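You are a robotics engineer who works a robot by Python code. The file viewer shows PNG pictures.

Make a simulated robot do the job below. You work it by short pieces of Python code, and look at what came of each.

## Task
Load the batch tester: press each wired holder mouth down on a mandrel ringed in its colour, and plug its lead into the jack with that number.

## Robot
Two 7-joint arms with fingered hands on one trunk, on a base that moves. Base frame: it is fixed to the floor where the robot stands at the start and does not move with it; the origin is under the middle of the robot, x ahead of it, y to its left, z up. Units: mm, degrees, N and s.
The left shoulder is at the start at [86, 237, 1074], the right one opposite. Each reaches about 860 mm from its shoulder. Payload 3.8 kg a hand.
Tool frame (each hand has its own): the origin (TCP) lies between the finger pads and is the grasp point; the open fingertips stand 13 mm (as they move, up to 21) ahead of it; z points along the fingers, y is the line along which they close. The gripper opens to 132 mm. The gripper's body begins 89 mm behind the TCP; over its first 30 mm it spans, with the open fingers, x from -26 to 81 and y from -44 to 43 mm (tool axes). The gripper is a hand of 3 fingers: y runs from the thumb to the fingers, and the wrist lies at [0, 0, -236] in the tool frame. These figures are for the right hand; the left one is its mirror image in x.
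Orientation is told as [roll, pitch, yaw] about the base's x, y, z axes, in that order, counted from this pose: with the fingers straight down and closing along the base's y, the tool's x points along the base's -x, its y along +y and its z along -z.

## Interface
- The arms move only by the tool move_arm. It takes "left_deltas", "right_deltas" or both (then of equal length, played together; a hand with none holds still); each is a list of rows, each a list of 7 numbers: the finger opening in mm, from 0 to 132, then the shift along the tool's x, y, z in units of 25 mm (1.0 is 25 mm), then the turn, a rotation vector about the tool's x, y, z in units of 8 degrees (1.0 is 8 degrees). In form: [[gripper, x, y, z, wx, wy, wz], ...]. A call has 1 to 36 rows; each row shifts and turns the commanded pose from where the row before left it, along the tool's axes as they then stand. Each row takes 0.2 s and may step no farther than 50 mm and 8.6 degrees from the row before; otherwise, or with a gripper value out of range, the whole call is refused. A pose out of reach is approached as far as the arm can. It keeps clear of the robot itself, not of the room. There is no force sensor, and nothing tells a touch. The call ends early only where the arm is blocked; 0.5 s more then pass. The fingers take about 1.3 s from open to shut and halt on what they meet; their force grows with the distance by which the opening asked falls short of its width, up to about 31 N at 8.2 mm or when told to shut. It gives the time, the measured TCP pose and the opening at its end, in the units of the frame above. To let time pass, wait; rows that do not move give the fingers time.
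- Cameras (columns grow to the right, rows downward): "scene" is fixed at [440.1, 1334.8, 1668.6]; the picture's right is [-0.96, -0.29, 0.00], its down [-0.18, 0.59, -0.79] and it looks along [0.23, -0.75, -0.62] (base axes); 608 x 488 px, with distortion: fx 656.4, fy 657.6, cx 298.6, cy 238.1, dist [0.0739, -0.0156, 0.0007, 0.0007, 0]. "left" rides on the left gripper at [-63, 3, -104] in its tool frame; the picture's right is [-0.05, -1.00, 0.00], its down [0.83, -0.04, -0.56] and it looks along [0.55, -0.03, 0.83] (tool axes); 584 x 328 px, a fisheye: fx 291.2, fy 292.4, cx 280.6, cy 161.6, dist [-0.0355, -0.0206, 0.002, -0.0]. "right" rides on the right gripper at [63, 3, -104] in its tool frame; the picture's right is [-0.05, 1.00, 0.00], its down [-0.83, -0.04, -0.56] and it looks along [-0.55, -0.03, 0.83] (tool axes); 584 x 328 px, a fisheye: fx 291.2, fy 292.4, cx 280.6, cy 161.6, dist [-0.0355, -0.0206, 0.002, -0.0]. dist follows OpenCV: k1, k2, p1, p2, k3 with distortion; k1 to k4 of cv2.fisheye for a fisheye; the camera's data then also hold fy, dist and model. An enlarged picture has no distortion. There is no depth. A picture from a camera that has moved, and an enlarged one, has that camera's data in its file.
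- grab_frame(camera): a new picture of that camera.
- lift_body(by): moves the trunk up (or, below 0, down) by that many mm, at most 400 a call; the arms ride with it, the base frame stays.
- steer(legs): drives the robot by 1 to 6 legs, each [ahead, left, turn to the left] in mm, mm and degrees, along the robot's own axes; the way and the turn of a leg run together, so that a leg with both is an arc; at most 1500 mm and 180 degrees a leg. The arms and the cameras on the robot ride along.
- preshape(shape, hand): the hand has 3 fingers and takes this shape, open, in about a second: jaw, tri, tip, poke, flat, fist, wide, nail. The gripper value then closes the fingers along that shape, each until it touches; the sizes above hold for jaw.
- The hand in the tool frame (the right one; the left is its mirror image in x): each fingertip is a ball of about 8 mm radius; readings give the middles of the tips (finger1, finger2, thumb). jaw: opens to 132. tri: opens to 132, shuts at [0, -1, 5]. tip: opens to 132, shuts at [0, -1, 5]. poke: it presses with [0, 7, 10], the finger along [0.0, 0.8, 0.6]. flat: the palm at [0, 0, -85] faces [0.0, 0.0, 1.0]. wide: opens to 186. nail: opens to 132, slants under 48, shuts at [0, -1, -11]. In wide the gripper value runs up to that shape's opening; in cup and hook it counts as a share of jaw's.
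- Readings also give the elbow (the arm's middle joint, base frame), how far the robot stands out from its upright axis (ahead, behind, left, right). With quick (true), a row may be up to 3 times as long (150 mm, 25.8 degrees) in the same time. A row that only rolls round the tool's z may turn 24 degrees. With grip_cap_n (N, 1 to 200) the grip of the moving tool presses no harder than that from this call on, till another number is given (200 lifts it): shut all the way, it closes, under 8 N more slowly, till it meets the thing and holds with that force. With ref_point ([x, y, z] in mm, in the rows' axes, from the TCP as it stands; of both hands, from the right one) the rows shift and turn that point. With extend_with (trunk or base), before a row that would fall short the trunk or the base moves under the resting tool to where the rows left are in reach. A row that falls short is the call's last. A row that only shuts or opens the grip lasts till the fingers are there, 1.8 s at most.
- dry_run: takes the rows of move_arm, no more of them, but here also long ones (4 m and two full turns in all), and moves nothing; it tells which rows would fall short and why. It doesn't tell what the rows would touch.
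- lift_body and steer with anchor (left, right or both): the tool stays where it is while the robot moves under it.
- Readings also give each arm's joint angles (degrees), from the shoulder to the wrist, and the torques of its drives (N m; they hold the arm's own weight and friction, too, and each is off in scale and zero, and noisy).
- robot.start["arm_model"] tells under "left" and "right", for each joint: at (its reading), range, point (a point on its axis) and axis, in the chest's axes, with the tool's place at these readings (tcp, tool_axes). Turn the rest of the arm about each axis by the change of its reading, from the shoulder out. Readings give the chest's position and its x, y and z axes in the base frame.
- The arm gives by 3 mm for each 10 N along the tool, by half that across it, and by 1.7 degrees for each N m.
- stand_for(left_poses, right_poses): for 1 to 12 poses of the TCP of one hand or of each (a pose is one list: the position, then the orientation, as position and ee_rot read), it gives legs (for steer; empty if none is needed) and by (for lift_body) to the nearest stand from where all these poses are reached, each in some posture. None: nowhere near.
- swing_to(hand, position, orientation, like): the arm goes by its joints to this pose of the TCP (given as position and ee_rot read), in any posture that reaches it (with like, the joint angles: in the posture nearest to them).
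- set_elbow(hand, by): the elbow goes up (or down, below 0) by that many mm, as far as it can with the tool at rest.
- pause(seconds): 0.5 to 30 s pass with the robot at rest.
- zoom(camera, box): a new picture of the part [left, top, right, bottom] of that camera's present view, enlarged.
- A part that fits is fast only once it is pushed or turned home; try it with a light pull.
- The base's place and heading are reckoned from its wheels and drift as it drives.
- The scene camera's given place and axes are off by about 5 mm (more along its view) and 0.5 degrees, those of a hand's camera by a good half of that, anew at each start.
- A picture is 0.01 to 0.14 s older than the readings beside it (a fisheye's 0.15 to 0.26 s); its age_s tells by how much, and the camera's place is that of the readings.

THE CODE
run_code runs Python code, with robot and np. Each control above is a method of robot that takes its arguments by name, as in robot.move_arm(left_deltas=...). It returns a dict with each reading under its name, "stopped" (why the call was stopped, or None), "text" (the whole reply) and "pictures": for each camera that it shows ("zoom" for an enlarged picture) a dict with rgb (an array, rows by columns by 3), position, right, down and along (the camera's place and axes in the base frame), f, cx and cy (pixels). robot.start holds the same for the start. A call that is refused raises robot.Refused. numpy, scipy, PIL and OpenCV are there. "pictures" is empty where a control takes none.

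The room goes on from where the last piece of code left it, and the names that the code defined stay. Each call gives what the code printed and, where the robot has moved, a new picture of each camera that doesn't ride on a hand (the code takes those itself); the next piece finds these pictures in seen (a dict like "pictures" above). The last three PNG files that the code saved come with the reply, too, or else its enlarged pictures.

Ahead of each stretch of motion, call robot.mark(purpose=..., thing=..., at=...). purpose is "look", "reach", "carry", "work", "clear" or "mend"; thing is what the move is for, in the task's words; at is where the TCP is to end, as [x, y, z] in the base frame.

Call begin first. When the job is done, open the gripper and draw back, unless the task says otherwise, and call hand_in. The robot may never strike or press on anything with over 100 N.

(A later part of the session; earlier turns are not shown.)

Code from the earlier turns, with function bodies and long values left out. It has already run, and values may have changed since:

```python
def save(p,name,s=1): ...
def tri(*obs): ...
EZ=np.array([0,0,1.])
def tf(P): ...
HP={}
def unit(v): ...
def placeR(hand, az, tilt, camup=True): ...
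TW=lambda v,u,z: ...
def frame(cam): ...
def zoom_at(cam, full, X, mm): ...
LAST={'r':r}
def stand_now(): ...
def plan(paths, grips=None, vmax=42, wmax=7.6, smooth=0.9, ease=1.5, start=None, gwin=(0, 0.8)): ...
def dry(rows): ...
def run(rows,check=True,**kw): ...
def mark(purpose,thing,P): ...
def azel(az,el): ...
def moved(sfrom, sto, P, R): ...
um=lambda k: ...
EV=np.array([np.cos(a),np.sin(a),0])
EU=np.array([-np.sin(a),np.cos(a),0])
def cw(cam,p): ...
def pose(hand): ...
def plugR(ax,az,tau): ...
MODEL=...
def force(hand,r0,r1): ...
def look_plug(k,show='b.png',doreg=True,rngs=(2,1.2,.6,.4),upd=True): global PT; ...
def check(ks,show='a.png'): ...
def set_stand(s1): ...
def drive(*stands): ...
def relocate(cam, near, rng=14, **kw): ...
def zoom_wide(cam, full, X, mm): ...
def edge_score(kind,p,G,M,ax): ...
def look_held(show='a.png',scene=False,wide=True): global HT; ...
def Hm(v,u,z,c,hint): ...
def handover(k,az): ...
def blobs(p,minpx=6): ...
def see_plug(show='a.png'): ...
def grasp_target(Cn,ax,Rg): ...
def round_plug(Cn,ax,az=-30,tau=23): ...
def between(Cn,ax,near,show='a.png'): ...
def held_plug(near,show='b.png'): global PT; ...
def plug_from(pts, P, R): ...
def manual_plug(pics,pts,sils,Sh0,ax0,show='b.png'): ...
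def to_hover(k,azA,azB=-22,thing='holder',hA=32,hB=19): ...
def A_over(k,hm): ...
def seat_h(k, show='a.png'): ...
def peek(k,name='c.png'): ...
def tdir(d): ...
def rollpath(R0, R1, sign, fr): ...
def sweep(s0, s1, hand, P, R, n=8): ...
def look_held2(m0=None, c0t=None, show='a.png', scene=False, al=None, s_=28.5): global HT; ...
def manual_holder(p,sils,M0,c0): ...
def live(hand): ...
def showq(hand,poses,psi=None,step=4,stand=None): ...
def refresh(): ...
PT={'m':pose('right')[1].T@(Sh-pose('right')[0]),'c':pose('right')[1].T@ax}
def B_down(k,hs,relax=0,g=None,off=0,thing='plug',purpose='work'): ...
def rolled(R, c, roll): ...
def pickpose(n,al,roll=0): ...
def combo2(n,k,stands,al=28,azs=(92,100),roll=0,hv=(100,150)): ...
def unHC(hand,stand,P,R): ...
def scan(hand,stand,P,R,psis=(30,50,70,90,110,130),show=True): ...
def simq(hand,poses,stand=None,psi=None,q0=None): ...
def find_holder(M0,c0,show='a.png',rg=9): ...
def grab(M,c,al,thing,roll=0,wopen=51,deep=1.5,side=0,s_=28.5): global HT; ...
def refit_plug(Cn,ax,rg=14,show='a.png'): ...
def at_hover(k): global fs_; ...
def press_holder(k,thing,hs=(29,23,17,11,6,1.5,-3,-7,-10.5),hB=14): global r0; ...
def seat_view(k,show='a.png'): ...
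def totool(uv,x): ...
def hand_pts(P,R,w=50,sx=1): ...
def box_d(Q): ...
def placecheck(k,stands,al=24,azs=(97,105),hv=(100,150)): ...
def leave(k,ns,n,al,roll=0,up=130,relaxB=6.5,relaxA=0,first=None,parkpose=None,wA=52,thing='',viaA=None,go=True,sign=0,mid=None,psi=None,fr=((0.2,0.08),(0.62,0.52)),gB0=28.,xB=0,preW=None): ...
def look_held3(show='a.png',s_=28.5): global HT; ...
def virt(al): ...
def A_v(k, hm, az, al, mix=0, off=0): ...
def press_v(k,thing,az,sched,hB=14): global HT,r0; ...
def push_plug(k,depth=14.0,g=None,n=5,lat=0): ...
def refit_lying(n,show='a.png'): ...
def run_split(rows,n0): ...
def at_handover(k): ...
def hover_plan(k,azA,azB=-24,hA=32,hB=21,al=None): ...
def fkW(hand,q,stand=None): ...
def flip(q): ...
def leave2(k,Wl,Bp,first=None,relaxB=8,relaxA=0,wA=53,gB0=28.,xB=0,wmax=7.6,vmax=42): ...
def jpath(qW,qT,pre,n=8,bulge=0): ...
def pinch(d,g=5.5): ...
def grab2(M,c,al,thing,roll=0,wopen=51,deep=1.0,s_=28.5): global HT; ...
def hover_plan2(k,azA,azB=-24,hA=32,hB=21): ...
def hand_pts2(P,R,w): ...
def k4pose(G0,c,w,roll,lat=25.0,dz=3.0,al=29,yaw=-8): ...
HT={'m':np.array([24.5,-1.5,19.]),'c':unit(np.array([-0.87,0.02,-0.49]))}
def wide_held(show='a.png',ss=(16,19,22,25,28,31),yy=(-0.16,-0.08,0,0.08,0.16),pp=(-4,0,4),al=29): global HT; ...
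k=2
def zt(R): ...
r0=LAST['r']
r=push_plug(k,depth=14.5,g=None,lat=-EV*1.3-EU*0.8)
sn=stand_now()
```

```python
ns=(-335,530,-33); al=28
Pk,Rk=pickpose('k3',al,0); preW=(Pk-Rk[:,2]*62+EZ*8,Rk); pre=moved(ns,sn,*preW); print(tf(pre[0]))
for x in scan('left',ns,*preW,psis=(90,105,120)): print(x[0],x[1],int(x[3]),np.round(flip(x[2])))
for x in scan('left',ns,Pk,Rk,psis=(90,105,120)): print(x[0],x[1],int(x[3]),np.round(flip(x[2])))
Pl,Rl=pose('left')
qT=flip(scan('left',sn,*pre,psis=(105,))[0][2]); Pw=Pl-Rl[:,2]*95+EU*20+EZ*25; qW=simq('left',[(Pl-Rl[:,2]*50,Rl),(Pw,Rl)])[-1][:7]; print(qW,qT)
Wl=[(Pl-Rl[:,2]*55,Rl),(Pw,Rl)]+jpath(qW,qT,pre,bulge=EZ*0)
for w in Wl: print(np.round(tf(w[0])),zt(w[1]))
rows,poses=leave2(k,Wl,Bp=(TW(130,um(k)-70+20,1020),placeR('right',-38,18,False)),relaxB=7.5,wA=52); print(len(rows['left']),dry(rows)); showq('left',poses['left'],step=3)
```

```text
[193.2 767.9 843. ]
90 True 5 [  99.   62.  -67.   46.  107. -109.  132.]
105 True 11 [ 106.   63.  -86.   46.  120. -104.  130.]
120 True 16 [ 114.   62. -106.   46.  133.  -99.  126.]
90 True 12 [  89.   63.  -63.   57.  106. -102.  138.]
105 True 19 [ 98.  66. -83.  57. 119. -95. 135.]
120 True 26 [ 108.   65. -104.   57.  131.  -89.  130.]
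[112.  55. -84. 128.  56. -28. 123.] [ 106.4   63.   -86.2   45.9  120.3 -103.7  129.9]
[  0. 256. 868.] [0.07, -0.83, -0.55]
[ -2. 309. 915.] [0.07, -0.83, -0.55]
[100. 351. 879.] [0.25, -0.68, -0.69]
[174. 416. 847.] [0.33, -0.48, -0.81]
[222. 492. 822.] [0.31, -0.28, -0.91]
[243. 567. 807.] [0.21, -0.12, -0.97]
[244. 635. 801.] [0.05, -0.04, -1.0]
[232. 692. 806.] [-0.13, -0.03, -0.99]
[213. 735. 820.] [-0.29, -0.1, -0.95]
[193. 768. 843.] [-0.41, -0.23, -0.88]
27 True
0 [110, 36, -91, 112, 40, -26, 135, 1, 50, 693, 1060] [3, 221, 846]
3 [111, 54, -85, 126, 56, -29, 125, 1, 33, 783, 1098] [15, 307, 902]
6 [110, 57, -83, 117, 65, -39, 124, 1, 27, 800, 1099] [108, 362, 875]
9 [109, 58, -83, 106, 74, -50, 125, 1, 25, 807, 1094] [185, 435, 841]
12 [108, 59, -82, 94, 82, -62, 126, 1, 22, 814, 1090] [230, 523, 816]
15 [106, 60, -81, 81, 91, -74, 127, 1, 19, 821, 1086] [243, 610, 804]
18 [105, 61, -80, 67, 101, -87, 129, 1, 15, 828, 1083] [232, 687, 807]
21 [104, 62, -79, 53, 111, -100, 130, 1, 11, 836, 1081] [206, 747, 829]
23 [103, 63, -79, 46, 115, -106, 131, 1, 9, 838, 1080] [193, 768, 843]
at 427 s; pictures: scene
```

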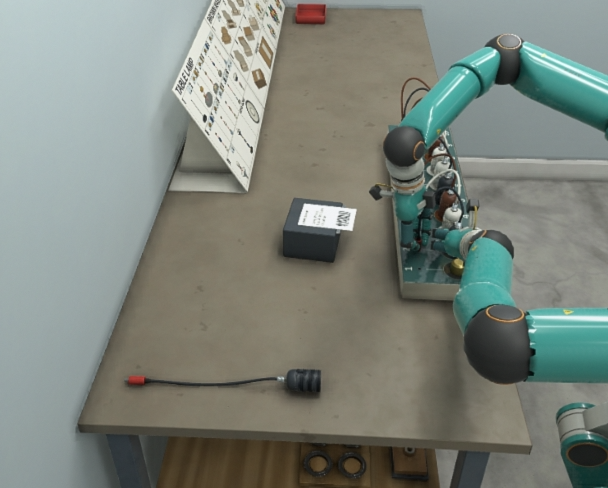

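```python
Wl=[(Pl-Rl[:,2]*55,Rl),(Pw,Rl)]+jpath(qW,qT,pre,bulge=EZ*80-EV*70)
for w in Wl: print(np.round(tf(w[0])).tolist(),end=' ')
rows,poses=leave2(k,Wl,Bp=(TW(130,um(k)-70,1020),placeR('right',-38,18,False)),relaxB=7.5,wA=52); ok=dry(rows); print(len(rows['left']),ok); showq('left',poses['left'],step=3)
if ok:
    mark('clear','black wired holder and its plug',pre[0]); r=run(rows)
```

```text
[0.0, 256.0, 868.0] [-2.0, 309.0, 915.0] [73.0, 351.0, 910.0] [125.0, 416.0, 904.0] [157.0, 492.0, 896.0] [173.0, 567.0, 887.0] [179.0, 635.0, 875.0] [182.0, 692.0, 862.0] [186.0, 735.0, 851.0] [193.0, 768.0, 843.0] 27 True
0 [110, 36, -91, 112, 40, -26, 135, 1, 50, 693, 1060] [3, 221, 846]
3 [112, 54, -84, 126, 55, -30, 126, 1, 33, 783, 1101] [11, 307, 907]
6 [114, 59, -82, 124, 66, -43, 129, 1, 23, 804, 1120] [79, 362, 909]
9 [115, 62, -80, 118, 76, -57, 133, 1, 14, 821, 1132] [132, 436, 902]
12 [115, 67, -80, 111, 86, -69, 136, 1, 2, 841, 1138] [163, 523, 892]
15 [114, 70, -80, 100, 95, -79, 138, 1, -8, 859, 1134] [177, 610, 879]
18 [110, 71, -80, 85, 104, -89, 137, 1, -11, 867, 1119] [182, 687, 863]
21 [105, 67, -79, 61, 113, -100, 134, 1, -1, 855, 1094] [189, 747, 848]
23 [103, 63, -79, 46, 115, -106, 131, 1, 9, 838, 1080] [193, 768, 843]
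rows 27
t 434.0 stopped None stand [-381.   452.9   -4.8] trunk [-372.0, 110.0]
  left [193.7 769.5 842.8] w 51.3 q [ 115.   62. -108.   46.  134.  -98.  125.] swivel 122 elbow [  14.  824. 1114.]
  right [ 130.8  138.6 1019.6] w 40.9 q [128.  70. -87.  67. -57. 108. -27.] swivel 98 elbow [ -81.    5. 1190.]
at 434 s; pictures: scene
```

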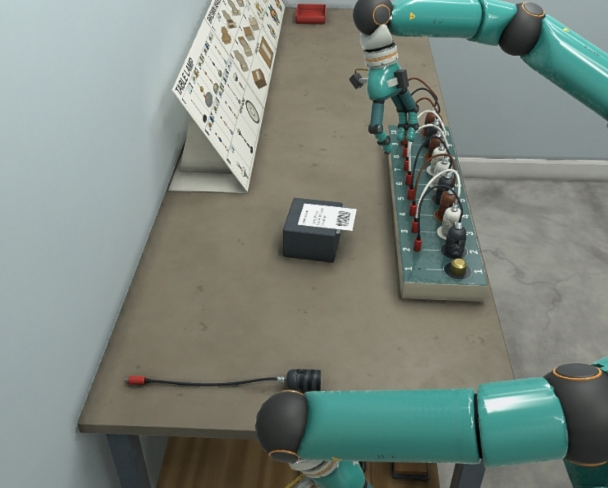

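```python
check([k,k+1])
```

```text
at 434 s; pictures: a.png
```

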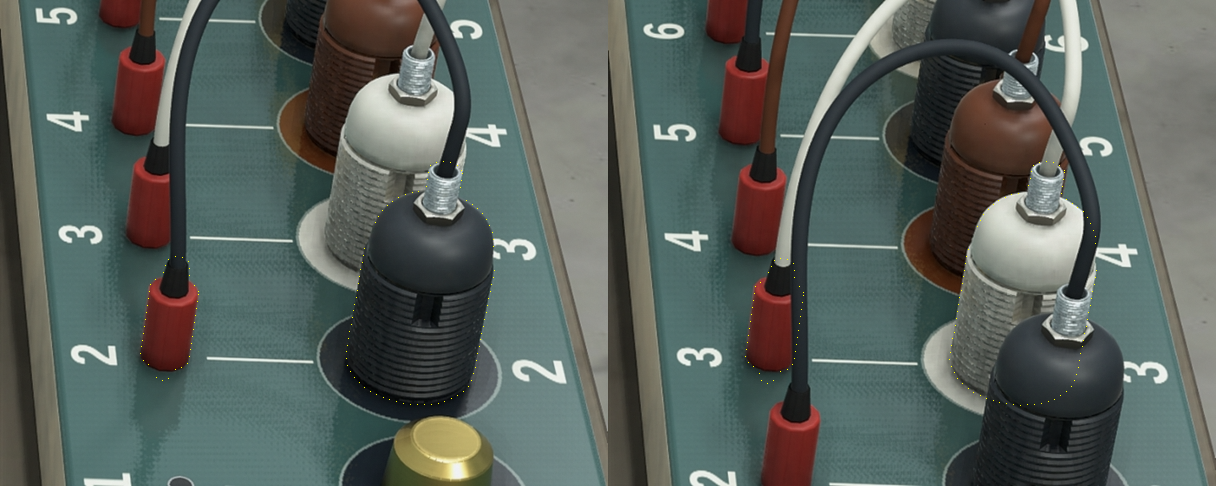

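```python
mark('reach','black wired holder',preW[0]); r=drive(ns)
```

```text
legs [[ 18.7  88.7 -28.2]]
by wheels [-332.5  526.9  -34.4]
t 435.9 stopped None stand [-335.  530.  -33.] trunk [-375.0, 107.0]
  left [319.3 544.6 841.9] w 51.3 q [ 115.   62. -108.   46.  134.  -98.  126.] swivel 122 elbow [ 189.  679. 1114.]
  right [ -31.2   17.1 1020. ] w 40.9 q [128.  70. -87.  67. -57. 108. -27.] swivel 98 elbow [-285.    1. 1189.]
at 436 s; pictures: scene
```

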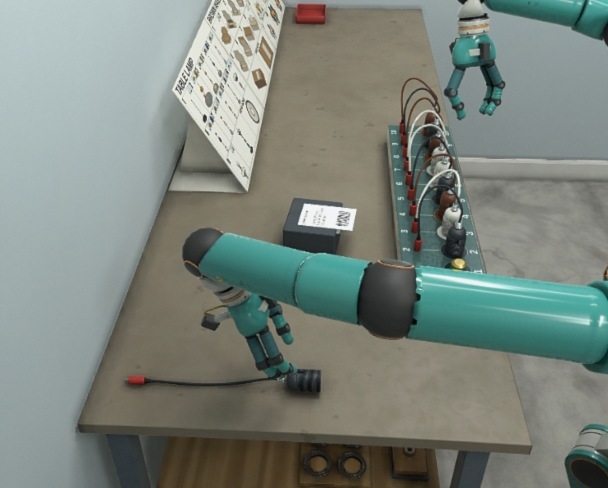

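```python
refresh()
try: relocate('right',um(6))
except Exception as e: print('reloc',e)
B,N,Pp=HP['k3']; c0=unit((N-B)*[1,1,0]); M,c=find_holder(N-c0*74,c0,rg=18)
```

```text
settle left [ 2.  -1.   1.5]
  settle right [-0.7  0.1 -2. ]
right marks F5 N4 F4 N3 F3 J1 N1 F1 rings [] shift(v,u,z) [-2.7 -9.2  0.5] total rot [-0.11, 0.1, -0.08] rms 0.06
  stand [-334.7  522.5  -33.3]
holder base [260.9 529.1 775.3] tilt v,u deg [57.3  0.2] n [113] good 96 view shifts [-0. -0.]
  axis az 0.2 el 1.3 grip point [289.4 529.1 775.9] table+19.2 = 775.8 vs guess [ 1.1 -6.7 -0.5]
at 436 s; pictures: a.png
```

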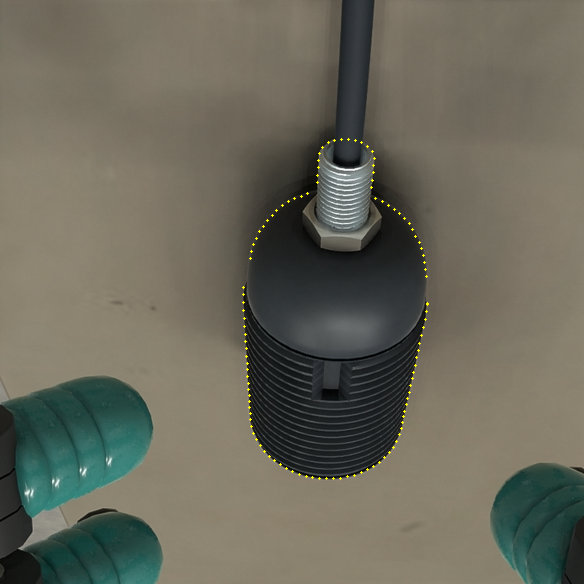

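```python
k=1
r=grab(M,c,28,'black wired holder',s_=29.5)
```

```text
rows 6
t 438.5 stopped None stand [-334.5  522.8  -33.3] trunk [-375.0, 107.0]
  left [291.4 530.  779.4] w 35.3 q [ 110.   64. -106.   57.  133.  -88.  129.] swivel 122 elbow [ 189.  687. 1096.]
  right [ -33.     8.1 1019.1] w 40.9 q [128.  70. -87.  67. -57. 108. -27.] swivel 98 elbow [-287.   -7. 1189.]
  err [-1.1  0.4  1.4] [[-11.8, 26.6, 5.9], [12.3, 26.2, 4.3], [-0.3, -27.0, 4.9]]
at 438 s; pictures: scene
```

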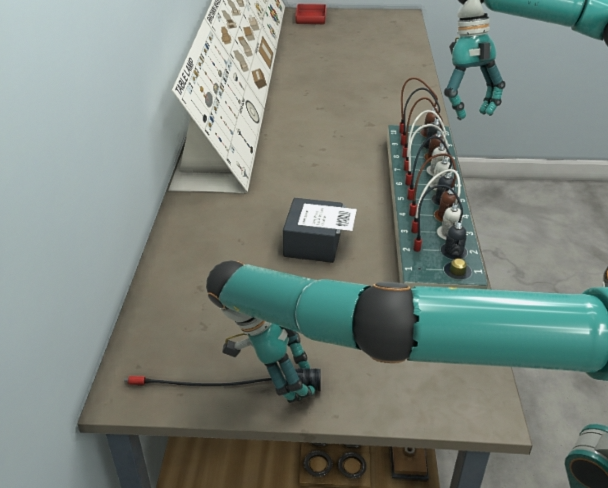

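```python
refresh(); M,c=wide_held(ss=(23,26,29,32,35),yy=(-0.08,-0.04,0,0.04,0.08),al=28)
print(tf(M),np.round([c@EV,c@EU,c[2]],3).tolist())
```

```text
settle left [0.8 0.1 1.3]
  settle right [-1.5  1.9 -1. ]
holder base [261.7 527.6 776.6] tilt v,u deg [57.2  1.9] n [87] good 59 view shifts [ 0. -0.]
  in tool [25.  -2.4 18. ] [-0.872, 0.03, -0.489] grip s 28.7 axis at pads [ 0.  -1.6  3.9] [1.62, 1.55, 1.62, 1.6, 1.56, 1.6, 1.58, 1.64]
[261.7 527.6 776.6] [0.999, 0.034, 0.022]
at 438 s; pictures: a.png
```

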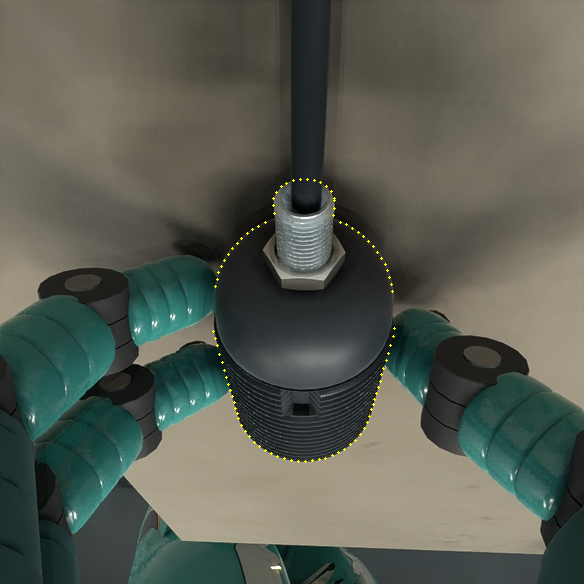

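```python
sn=stand_now(); ps=(-380,508,-5)
Hf=Hm(95,um(k)+145,1108,EZ,azel(93,0)); fin=moved(ps,sn,*Hf)
P,R=pose('left'); print(tf(fin[0]),tf(fin[0]+fin[1]@HT['m']))
def Hae(v,u,z,a,e): return Hm(v,u,z,azel(a,e),azel(a+180,90-e))
W=[Hae(272,525,860,-4,8),Hae(255,490,975,-30,34),Hae(170,380,1090,-75,66),fin]
for w in W: print(np.round(tf(w[0])),np.round(tf(w[0]+w[1]@HT['m'])),zt(w[1]))
rows,poses=plan({'left':W},vmax=42,wmax=7.6); print(len(rows['left']),dry(rows)); showq('left',poses['left'],step=2,psi=110)
for (P_,R_) in poses['left'][::2]:
    N_=P_+R_@(HT['m']+HT['c']*74); print(np.round(tf(N_)).astype(int).tolist(),end=' ')
print(tf(pose('right')[0]))
```

```text
[  42.6  218.2 1138.7] [  39.7  215.8 1108. ]
[302. 524. 868.] [272. 525. 860.] [-0.36, 0.03, -0.93]
[276. 480. 995.] [255. 490. 975.] [0.07, -0.04, -1.0]
[ 174.  371. 1119.] [ 170.  380. 1090.] [0.15, -0.58, -0.8]
[  43.  218. 1139.] [  40.  216. 1108.] [-0.37, -0.79, -0.49]
22 True
0 [104, 67, -90, 59, 122, -93, 133, 1, 191, 700, 1084] [294, 529, 794]
2 [116, 72, -96, 68, 121, -93, 133, 1, 184, 713, 1138] [298, 521, 867]
4 [129, 76, -102, 80, 118, -89, 132, 1, 170, 728, 1184] [291, 505, 924]
6 [141, 79, -107, 90, 115, -85, 130, 1, 153, 742, 1221] [279, 486, 975]
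8 [151, 81, -111, 98, 114, -79, 125, 1, 135, 757, 1247] [258, 461, 1016]
10 [159, 82, -115, 105, 115, -71, 119, 1, 120, 771, 1264] [230, 431, 1051]
12 [166, 83, -117, 109, 117, -64, 110, 1, 108, 781, 1276] [202, 401, 1085]
14 [169, 83, -117, 111, 120, -56, 100, 1, 102, 784, 1282] [172, 368, 1114]
16 [164, 81, -112, 112, 127, -46, 89, 1, 111, 770, 1277] [132, 323, 1125]
18 [155, 77, -104, 111, 136, -38, 74, 1, 128, 739, 1268] [90, 274, 1132]
20 [147, 70, -98, 106, 150, -33, 54, 1, 143, 697, 1255] [50, 226, 1138]
21 [146, 69, -97, 105, 152, -33, 50, 1, 145, 689, 1253] [43, 218, 1139]
[337, 528, 793] [341, 516, 871] [331, 492, 935] [314, 467, 994] [286, 438, 1041] [251, 407, 1081] [214, 378, 1119] [177, 348, 1152] [133, 307, 1166] [88, 264, 1174] [47, 223, 1181] [ -34.5   10.  1018.1]
at 438 s; pictures: scene
```

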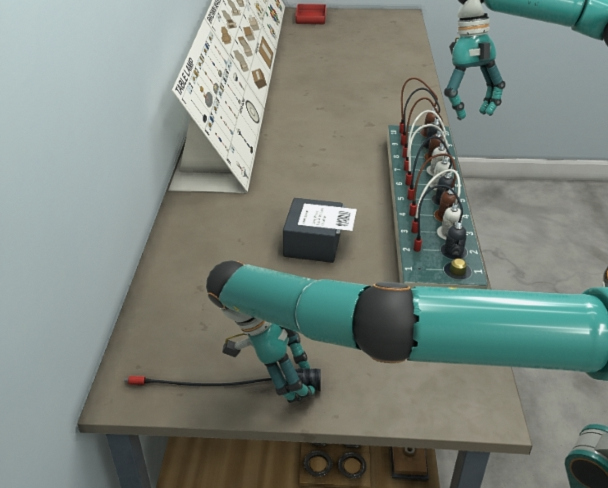

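```python
mark('carry','black wired holder',Hf[0]); r=run(rows)
if r and not r['stopped'] and np.linalg.norm(pose('left')[0]-fin[0])<8:
    r=drive(ps)
```

```text
rows 22
t 443.5 stopped None stand [-334.5  522.8  -33.3] trunk [-375.0, 107.0]
  left [  40.3  219.9 1138.5] w 32.1 q [128.  68. -73. 105. 131. -40.  66.] swivel 95 elbow [ 171.  684. 1194.]
  right [ -32.8    7.9 1019. ] w 40.9 q [128.  70. -86.  67. -57. 108. -27.] swivel 98 elbow [-282.   -8. 1185.]
legs [[-38.5 -29.2  28.3]]
by wheels [-376.3  510.7   -3.5]
t 445.6 stopped None stand [-380.  508.   -5.] trunk [-375.0, 107.0]
  left [  91.3  415.1 1137.5] w 32.1 q [128.  68. -73. 106. 131. -40.  66.] swivel 95 elbow [ -12.  887. 1197.]
  right [ 125.5  192.1 1019.5] w 40.9 q [128.  70. -86.  67. -57. 108. -27.] swivel 98 elbow [ -90.   62. 1189.]
at 446 s; pictures: scene
```

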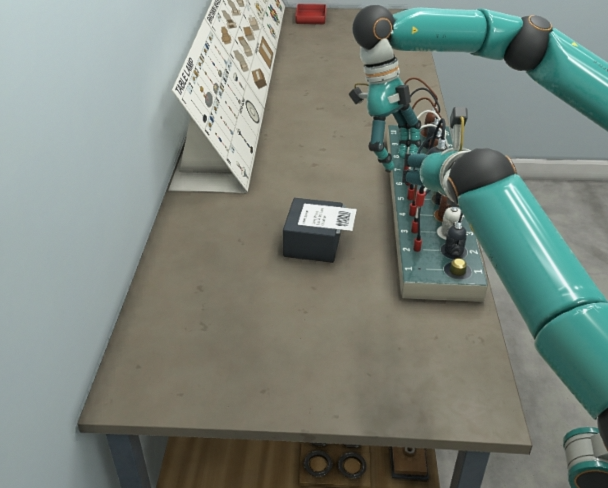

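```python
Cn,ax=at_handover(k)
```

```text
settle left [1.7 1.7 0.6]
  settle right [-2.1  1.8 -0.5]
right marks J1 N1 F1 F2 F3 F4 rings [] shift(v,u,z) [ 8.4  6.9 -0.3] total rot [-0.07, 0.01, 0.39] rms 0.06
  stand [-372.8  513.    -4.8]
right marks J1 N1 F1 F2 F3 F4 rings [] shift(v,u,z) [-0.1  0.4 -0.1] total rot [-0.13, -0.04, 0.22] rms 0.04
holder base [  99.8  424.  1108.4] tilt v,u deg [-2.  -5.4] n [131] good 113 view shifts [ 0. -0.]
  in tool [26.3 -1.6 13.7] [-0.917, -0.005, -0.4] [1.43, 1.45, 1.22, 1.71, 1.43, 1.77, 1.13]
plug base [ 99.2 327.2 997. ] tilt v,u deg [-1.5  1.7] n [12, 50] good 40 view shifts [-0.   0.   0.3  0.3]
  cost 2.7 plug centre [  98.8  327.6 1010.1] from mouth [ -1.  -96.4 -98.3] az -91
at 447 s; pictures: c.png, a.png
```

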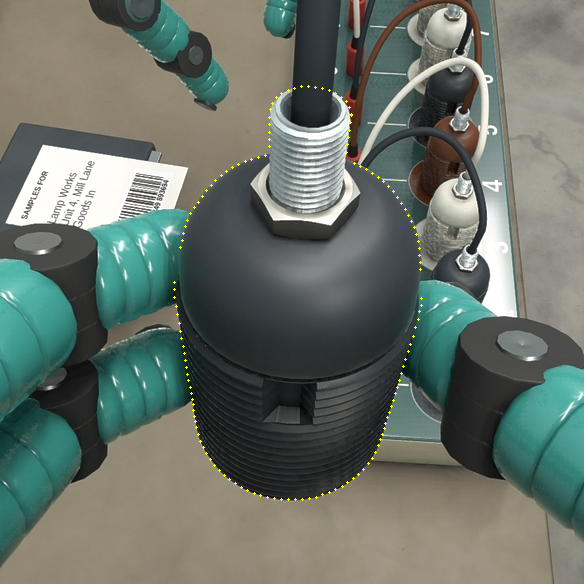

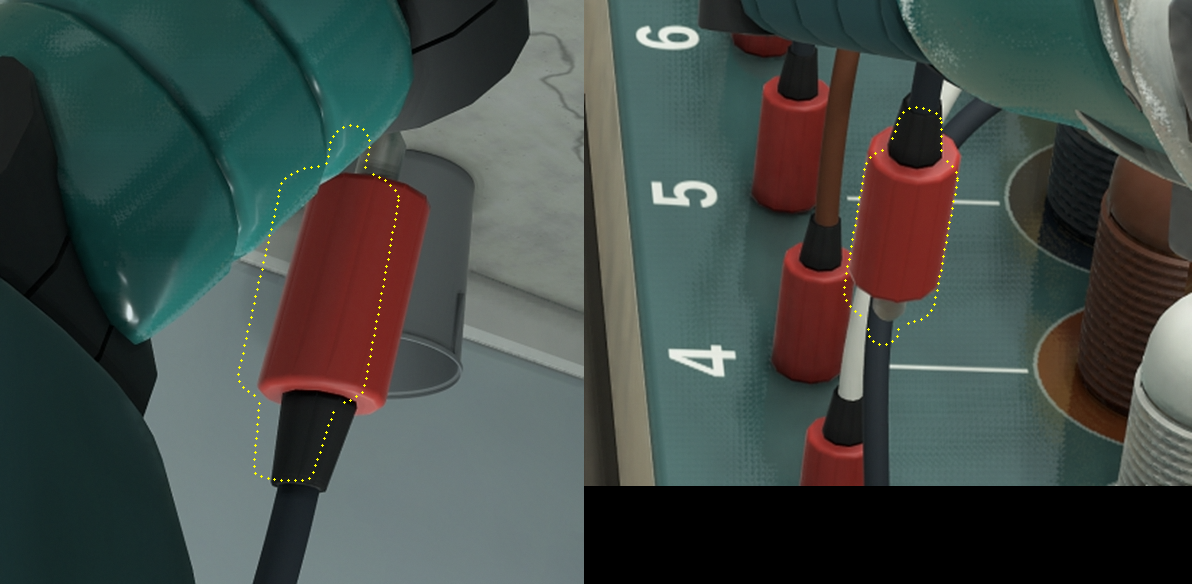

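```python
fr=cw('right',frame('right')); fs_=cw('scene',frame('scene'))
pics=[cw('right',zoom_at('right',fr,Cn,32)),cw('scene',zoom_at('scene',fs_,Cn,40))]
X,e=tri((pics[0],345,292),(pics[1],322,212)); print(tf(X),e)
Cn,ax=refit_plug(X,unit(EZ+EU*0.05),rg=5); print(tf(Cn),np.round([ax@EV,ax@EU],2).tolist()); P,R=pose('left'); d=tf(Cn)-tf(P+R@HT['m']); print(d,np.degrees(np.arctan2(d[1],d[0])))
for az_ in (-52,-60,-68):
    Rg=plugR(ax,az_,21); Gp=grasp_target(Cn,ax,Rg)
    rows,poses=plan({'right':[(Gp-Rg[:,2]*45+azel(az_,0)*15,Rg),(Gp,Rg)]},{'right':40},vmax=30); print(az_,dry(rows)); showq('right',poses['right'],step=20)
```

```text
[  96.3  324.6 1014.1] [0.4, 0.4]
[79, 103, 143, 141, 54]
plug base [ 97.4 322.2 998.9] tilt v,u deg [-0.3  6. ] n [109, 72] good 144 view shifts [ 0.   0.  -0.4  0.5]
[  97.4  323.6 1011.9] [-0.0, 0.1]
[  -2.5 -100.5  -96.5] -91.40847403474949
-52 True
0 [128, 70, -86, 70, -56, 108, -23, 1, -80, 65, 1191] [130, 210, 1023]
6 [129, 66, -81, 86, -55, 99, 10, 1, -66, 84, 1196] [100, 325, 1019]
-60 True
0 [128, 71, -86, 70, -56, 107, -22, 1, -81, 64, 1191] [130, 210, 1023]
6 [130, 68, -81, 89, -55, 96, 18, 1, -74, 75, 1197] [100, 324, 1019]
-68 True
0 [128, 71, -86, 70, -56, 107, -22, 1, -82, 62, 1191] [130, 208, 1022]
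7 [130, 70, -81, 92, -55, 93, 26, 1, -82, 66, 1198] [100, 324, 1019]
at 447 s; pictures: scene, a.png
```

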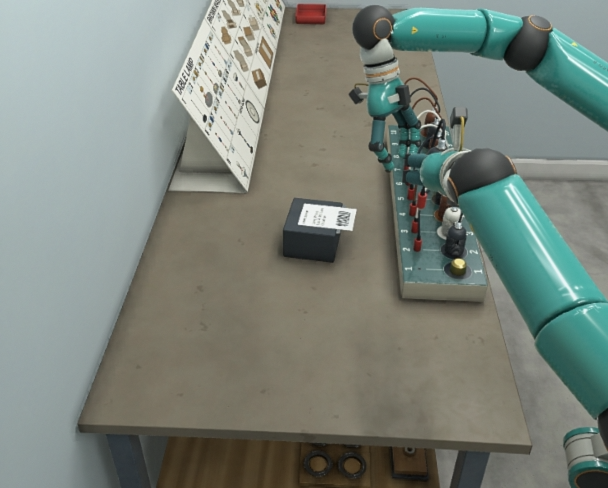

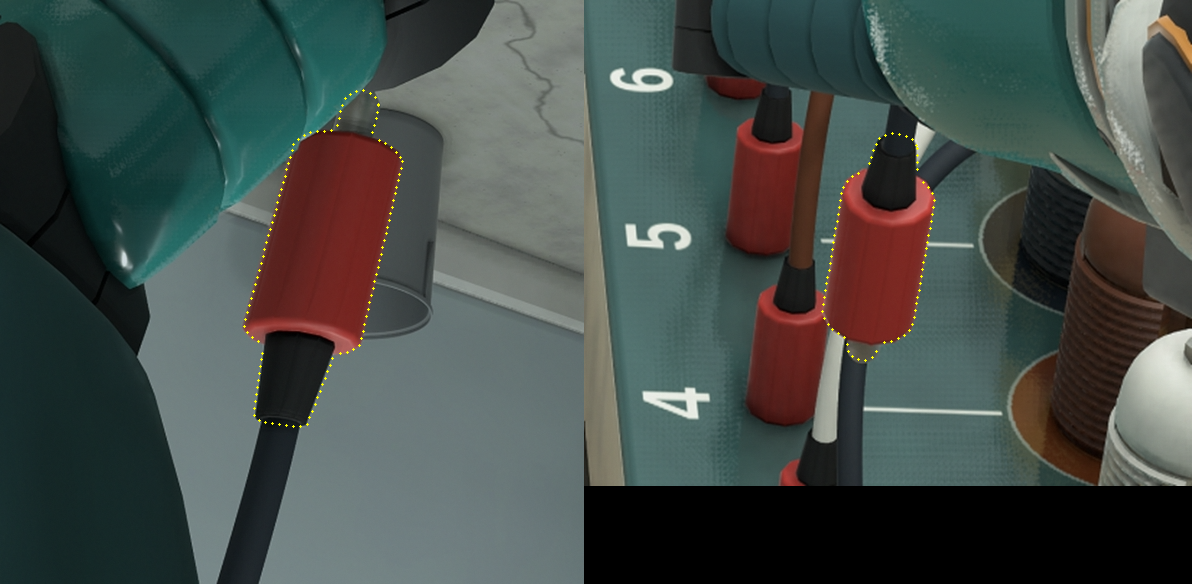

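```python
SG=17; r=round_plug(Cn,ax,az=-67,tau=21)
```

```text
rows 8
t 448.8 stopped None stand [-373.   513.    -4.7] trunk [-375.0, 107.0]
  left [  98.6  421.9 1137.7] w 32.1 q [129.  68. -73. 105. 131. -40.  67.] swivel 95 elbow [  -6.  892. 1192.]
  right [ 101.9  323.3 1017.2] w 39.6 q [134.  69. -87.  90. -53.  91.  23.] swivel 101 elbow [ -86.   73. 1208.]
at 449 s; pictures: scene
```

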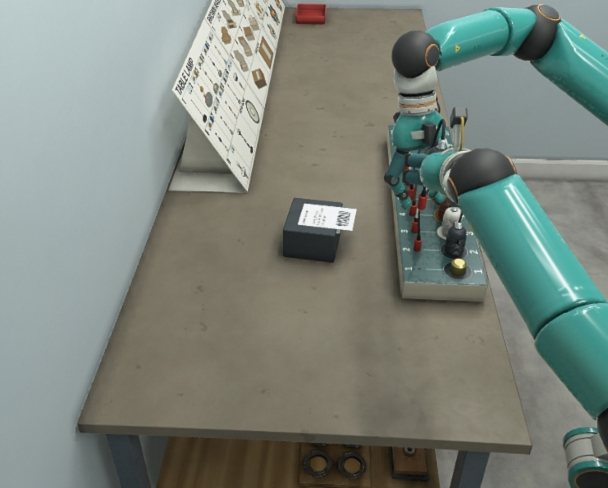

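```python
refresh(); Cn,ax,d=between(Cn,ax,um(k)+0)
```

```text
settle left [1.9 1.5 0.6]
  settle right [-0.7  1.4  0.6]
right no marks
plug base [ 97.9 325.2 996.7] tilt v,u deg [-0.1  5.5] n [107, 74] good 156 view shifts [-0.  -0.   1.4 -0.7]
  centre [  97.9  326.5 1009.7] tool axis [-0.35, -0.0, -0.94] shift needed [-2.1  0.2  1.4]
at 449 s; pictures: a.png
```

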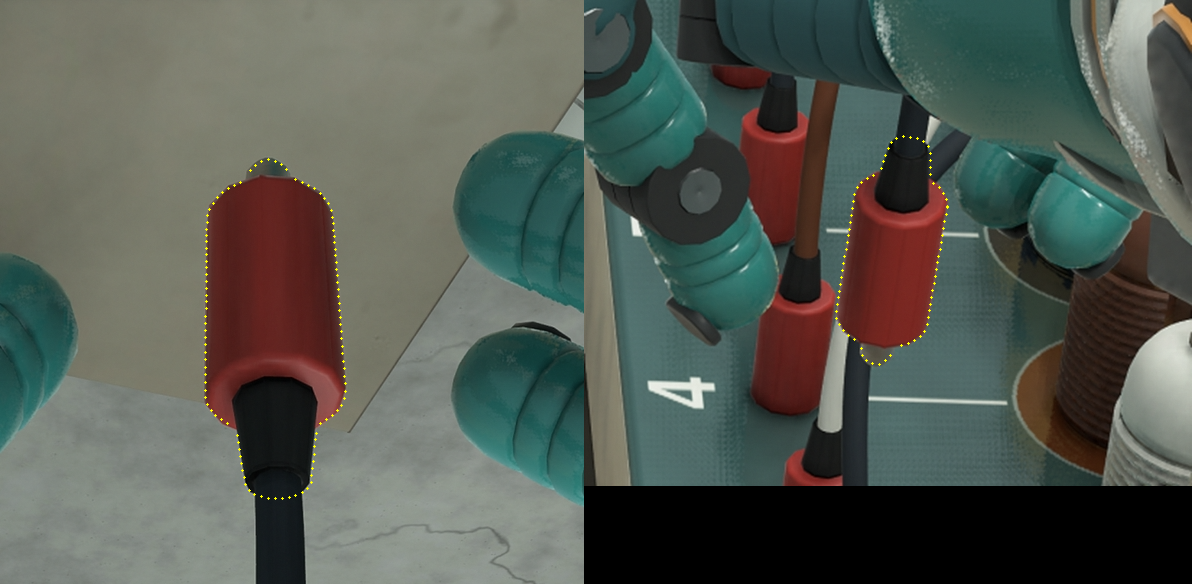

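```python
r=pinch(d)
```

```text
rows 4
t 451.1 stopped None stand [-373.   513.    -4.7] trunk [-375.0, 107.0]
  left [  98.6  421.9 1137.5] w 32.1 q [129.  68. -73. 105. 131. -40.  67.] swivel 95 elbow [  -5.  890. 1198.]
  right [ 100.9  326.2 1017.1] w 7.1 q [134.  69. -87.  90. -53.  91.  23.] swivel 101 elbow [ -86.   73. 1208.]
[[12.8, 3.2, 1.9], [-11.6, 13.1, 4.9], [0.1, -8.4, 2.0]]
at 451 s; pictures: scene
```

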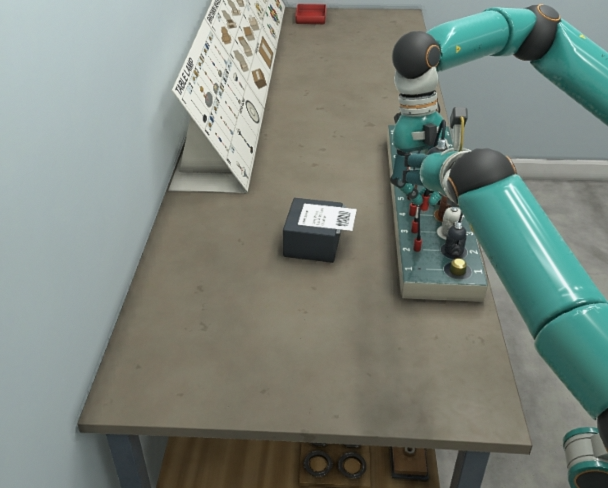

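```python
refresh(); held_plug(um(k)); PT['c']=unit(PT['c']*[0.75,1,1]); rows,Pe=hover_plan2(k,95)
```

```text
settle left [2.  1.5 0.6]
  settle right [-0.5  0.1  0.3]
right no marks
plug base [ 93.9 330.7 995.1] tilt v,u deg [-2.6 -6.7] n [54, 46] good 82 view shifts [-0.  -0.   0.7  0.2]
  in tool [-0.5  3.4 23.4] [-0.174, 0.122, -0.977] [82, 80, 42] tips above shoulder [18.7 21.2 19.4]
0 [127, 68, -72, 107, 128, -39, 69, 1, -2, 894, 1192] [96, 419, 1131]
3 [119, 63, -71, 120, 100, -28, 95, 1, 16, 882, 1155] [54, 382, 1070]
6 [113, 55, -75, 125, 61, -25, 127, 1, 38, 847, 1115] [21, 342, 1003]
9 [109, 44, -83, 122, 34, -25, 146, 1, 53, 799, 1072] [5, 301, 930]
12 [106, 37, -88, 115, 19, -24, 156, 1, 55, 768, 1038] [2, 275, 871]
12 [106, 37, -88, 115, 19, -24, 156, 1, 55, 768, 1038] [2, 275, 871]
0 [133, 70, -87, 92, -54, 91, 22, 1, -82, 72, 1209] [100, 325, 1013]
4 [128, 66, -85, 94, -62, 95, 7, 1, -62, 83, 1187] [96, 313, 967]
8 [120, 66, -84, 99, -71, 93, -7, 1, -59, 73, 1155] [88, 295, 903]
12 [113, 68, -84, 103, -77, 90, -13, 1, -66, 58, 1129] [80, 274, 853]
12 [113, 68, -84, 103, -77, 90, -13, 1, -66, 58, 1129] [80, 274, 853]
True
at 451 s; pictures: scene, b.png
```

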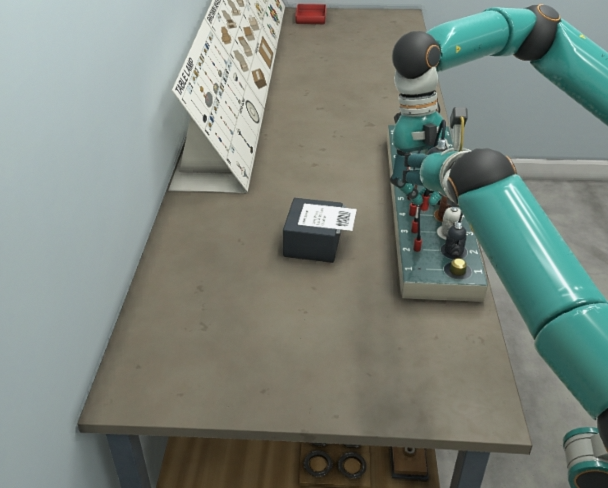

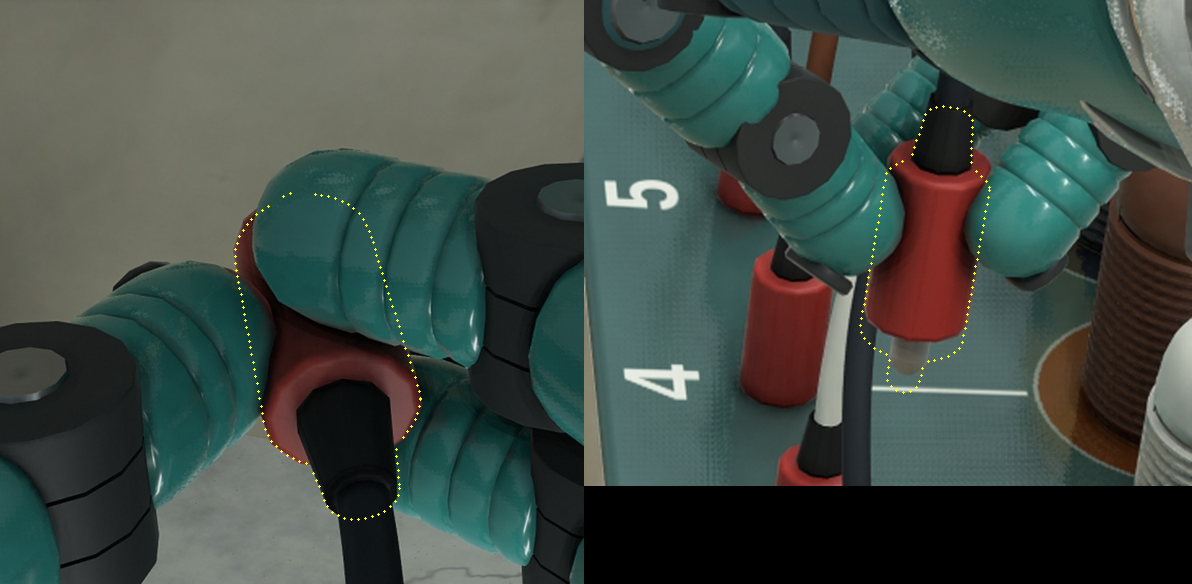

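```python
PT['m']=np.array([1.3,3.0,21.2]); rows,Pe=hover_plan2(k,95)
mark('carry','black wired holder',Pe); r=run(rows)
```

```text
0 [127, 68, -72, 107, 128, -39, 69, 1, -2, 894, 1192] [96, 419, 1131]
3 [119, 63, -71, 120, 100, -28, 95, 1, 16, 882, 1155] [54, 382, 1070]
6 [113, 55, -75, 125, 61, -25, 127, 1, 38, 847, 1115] [21, 342, 1003]
9 [109, 44, -83, 122, 34, -25, 146, 1, 53, 799, 1072] [5, 301, 930]
12 [106, 37, -88, 115, 19, -24, 156, 1, 55, 768, 1038] [2, 275, 871]
12 [106, 37, -88, 115, 19, -24, 156, 1, 55, 768, 1038] [2, 275, 871]
0 [133, 70, -87, 92, -54, 91, 22, 1, -82, 72, 1209] [100, 325, 1013]
4 [128, 66, -85, 94, -62, 95, 8, 1, -63, 82, 1187] [94, 314, 966]
8 [120, 66, -84, 100, -71, 93, -7, 1, -59, 72, 1154] [86, 295, 901]
12 [113, 68, -84, 103, -77, 89, -12, 1, -66, 57, 1128] [78, 275, 852]
12 [113, 68, -84, 103, -77, 89, -12, 1, -66, 57, 1128] [78, 275, 852]
True
rows 13
t 454.6 stopped None stand [-373.   513.    -4.7] trunk [-375.0, 107.0]
  left [ -3.9 272.8 869.9] w 31.1 q [ 98.  36. -80. 115.  30. -26. 140.] swivel 86 elbow [  44.  773. 1004.]
  right [ 76.8 274.  853.4] w 6.6 q [120.  68. -92. 102. -73.  85. -14.] swivel 107 elbow [ -70.   61. 1146.]
at 455 s; pictures: scene
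```

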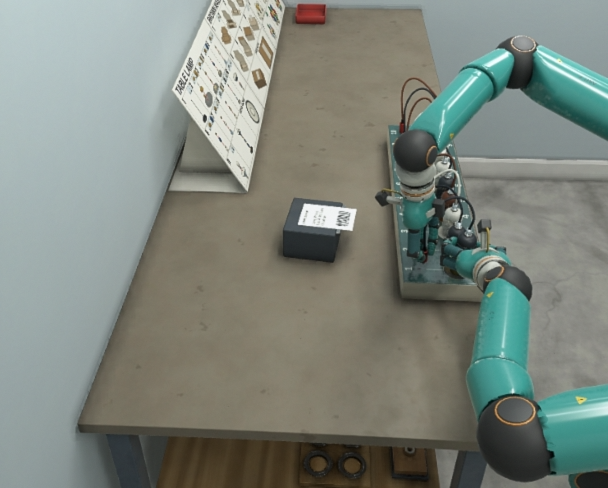

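```python
at_hover(k)
```

```text
settle left [2.5 0.1 2.2]
  settle right [-0.5 -0.1 -0.7]
scene marks J1 N1 F1 F2 rings [] shift(v,u,z) [-1.4  1.   0.9] total rot [0.01, -0.03, 0.05] rms 0.06
left marks F1 N3 F3 N4 F4 N5 F5 rings [(1, 20, 0.08)] shift(v,u,z) [-1.8  2.6  0.8] total rot [-0.03, -0.08, 0.62] rms 0.09
holder base [ -5.  272.  842.8] tilt v,u deg [-0.3  2.6] n [112, 51] good 126 view shifts [-0.   0.  -0.1  0. ]
  in tool [26.  -1.9 15.2] [-0.898, -0.01, -0.439] [1.64, 1.63, 1.63, 1.64, 1.63, 1.63, 1.63]
  MOUTH off [-5.   2.  32.9]
right marks J1 F2 F3 N4 rings [] shift(v,u,z) [-2.   2.   1.2] total rot [-0.16, -0.1, 0.1] rms 0.01
plug base [ 68.2 268.3 831.6] tilt v,u deg [3.8 4.9] n [54, 48] good 80 view shifts [ 0.   0.  -0.1  0.1]
  in tool [ 0.6  6.8 23.3] [-0.112, 0.017, -0.994] TIP off v,u,h [-6.35, -2.39, 13.01]
at 455 s; pictures: a.png, b.png
```

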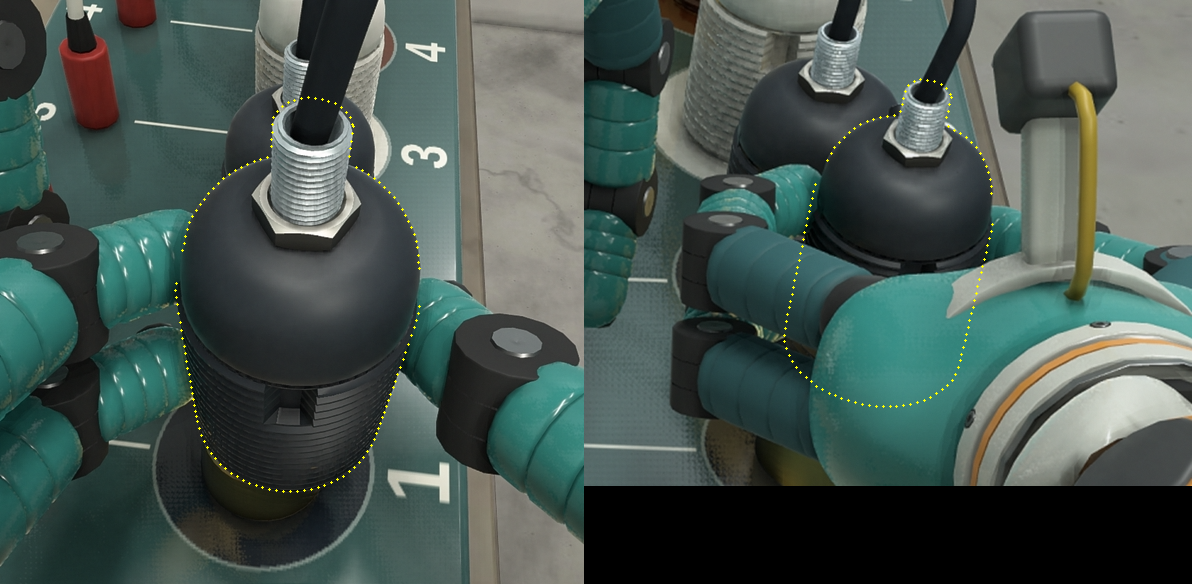

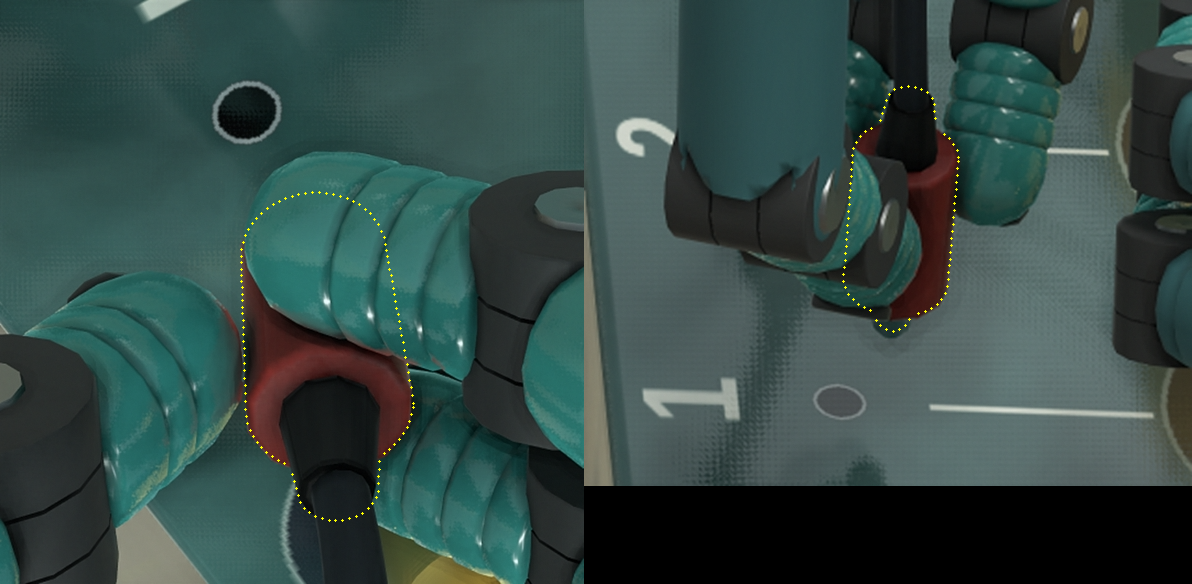

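```python
tp=np.array(LAST['r']['right_fingertips']); print(tp,LAST['r'].get('right_opening'),[k_ for k_ in LAST['r'] if k_.startswith('right')])
for t_ in tp:
    h_=(t_-PT['m'])@PT['c']; d_=t_-PT['m']-PT['c']*h_; print(round(h_,1),np.round(d_,1),round(np.linalg.norm(d_),1))
print(MODEL['plug'])
P,R=pose('right'); z=zoom_at('right',cw('right',frame('right')),P+R@np.array([0,2,4.]),24); im=np.clip((z['rgb']/255.)**0.6*300-30,0,255).astype(np.uint8); save(im,'c.png',2)
```

```text
[[ 11.9   7.    4.2]
 [-12.2  13.7   6.4]
 [  0.5  -9.8   2.8]] None ['right_position', 'right_ee_rot', 'right_gripper_width', 'right_shape', 'right_fingertips', 'right_joint angles', 'right_joint torques', 'right_elbow', "right joints allow a turn about the tool's z of"]
17.7 [13.3 -0.1 -1.5] 13.4
18.3 [-10.7   6.6   1.3] 12.7
20.1 [  2.2 -16.9  -0.5] 17.1
[[(0, 6.7), (0.7, 7.38), (25.5, 7.38), (26.2, 6.7)], [(26.3, 4.6), (36.2, 3.3)], [(-8.7, 0.6), (-8.1, 1.65), (-7.2, 2.3), (-6.2, 2.45), (0, 2.45)]]
at 455 s; pictures: c.png
```

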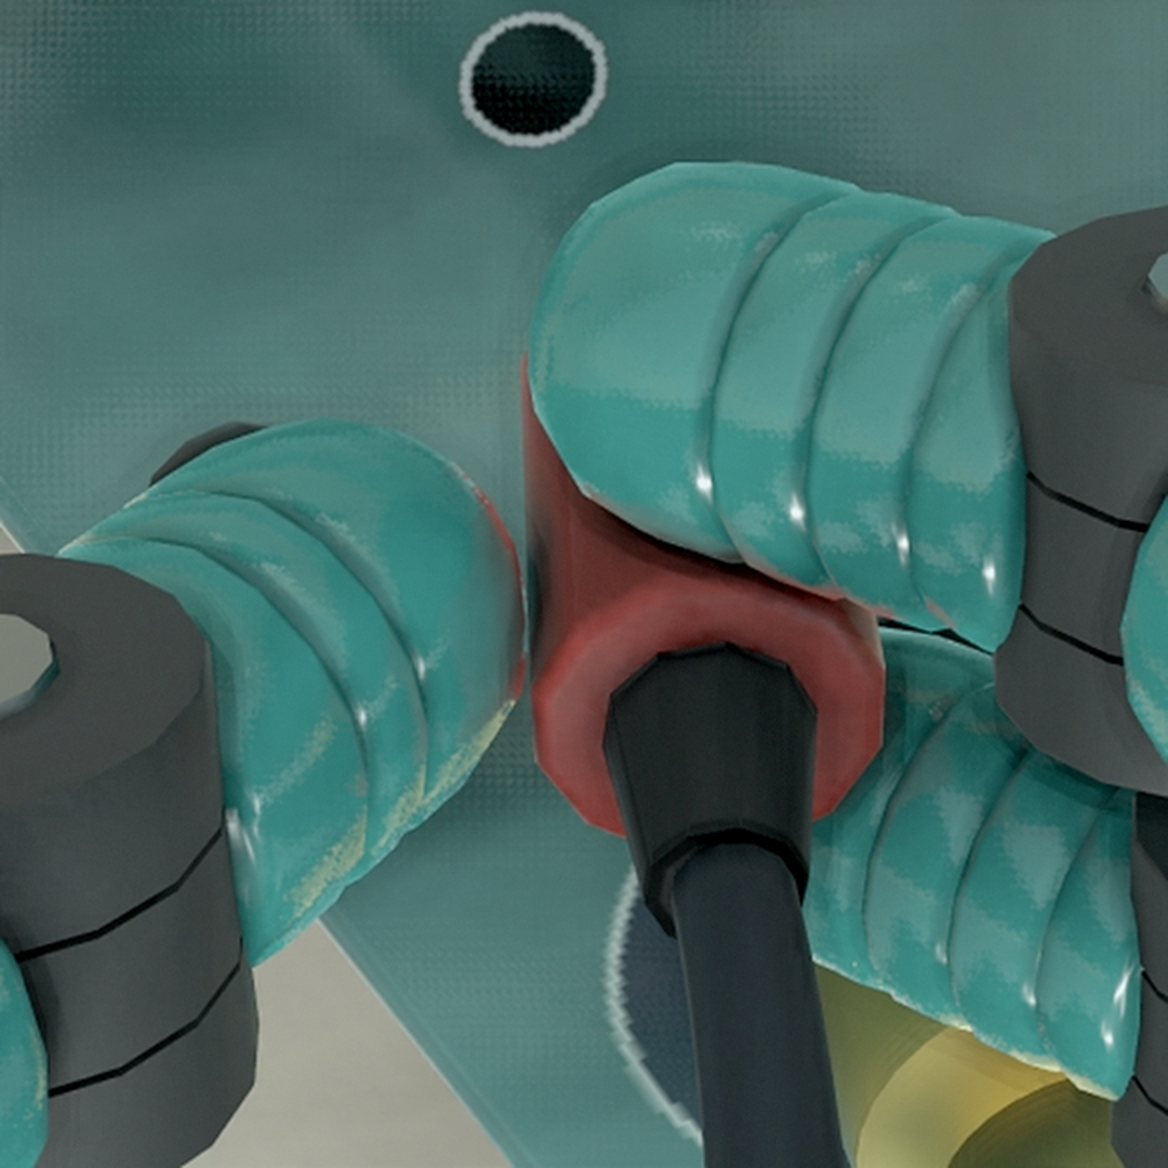

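```python
r=press_holder(k,'black wired holder',hs=(29,24,18,12,6,1.5,-3,-7,-10.5,-11,-7,-3))
```

```text
rows 12
t 457.6 stopped None stand [-373.   513.    -4.7] trunk [-375.0, 107.0]
  left [  1.4 271.9 839.4] w 31.6 q [ 98.  34. -83. 111.  31. -25. 137.] swivel 87 elbow [ 41. 764. 993.]
  right [ 80.1 275.9 846.1] w 7.1 q [117.  72. -91. 105. -75.  79. -16.] swivel 106 elbow [ -83.   47. 1148.]
  mouth by hand [-0.4 -0.4 -0.6] force [ 1.8 -1.7 -4.7] seat height by scene 0.0
at 458 s; pictures: scene, a.png
```

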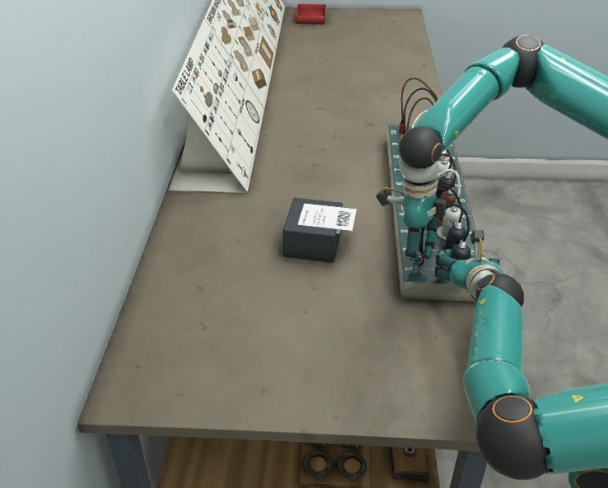

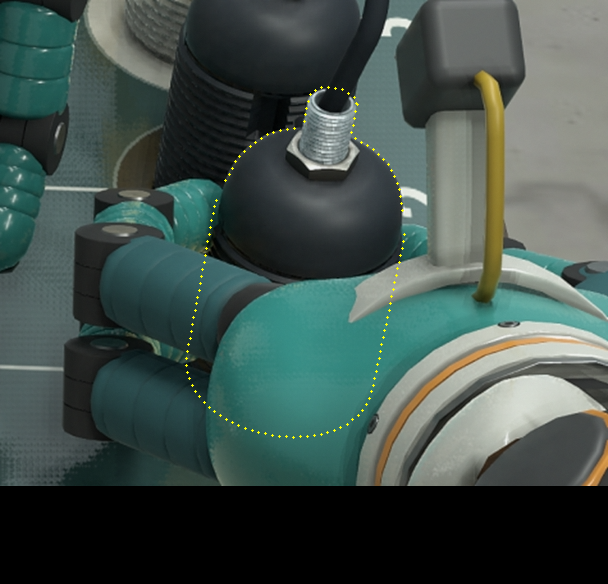

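```python
seat_view(k); look_plug(k); print(LAST['r']['right_fingertips'])
```

```text
settle left [ 1.4 -0.8  0.2]
  settle right [-0.8 -1.1  0.9]
left marks N2 F2 N3 F3 N4 F4 rings [(1, 13, 0.08), (2, 11, 0.21)] shift(v,u,z) [-0.8  0.6 -0.8] total rot [-0.05, -0.07, 0.67] rms 0.09
holder base [  0.2 269.1 809.2] tilt v,u deg [-0.2  1. ] n [96, 49] good 105 view shifts [ 0.   0.  -0.2 -0.2]
  MOUTH off [ 0.2 -0.9 -0.7]
right marks F2 F3 N4 rings [] shift(v,u,z) [ 0.6 -0.1 -1.1] total rot [-0.14, -0.05, 0.05] rms 0.05
plug base [ 74.9 270.1 823.1] tilt v,u deg [-0.2 -1.9] n [50, 54] good 74 view shifts [ 0.  0. -0.  0.]
  in tool [-0.2  5.9 23. ] [-0.098, 0.051, -0.994] TIP off v,u,h [0.89, 0.36, 4.53]
[[12.3, 5.9, 2.7], [-11.6, 13.6, 5.3], [0.0, -9.4, 2.5]]
at 458 s; pictures: a.png, b.png
```

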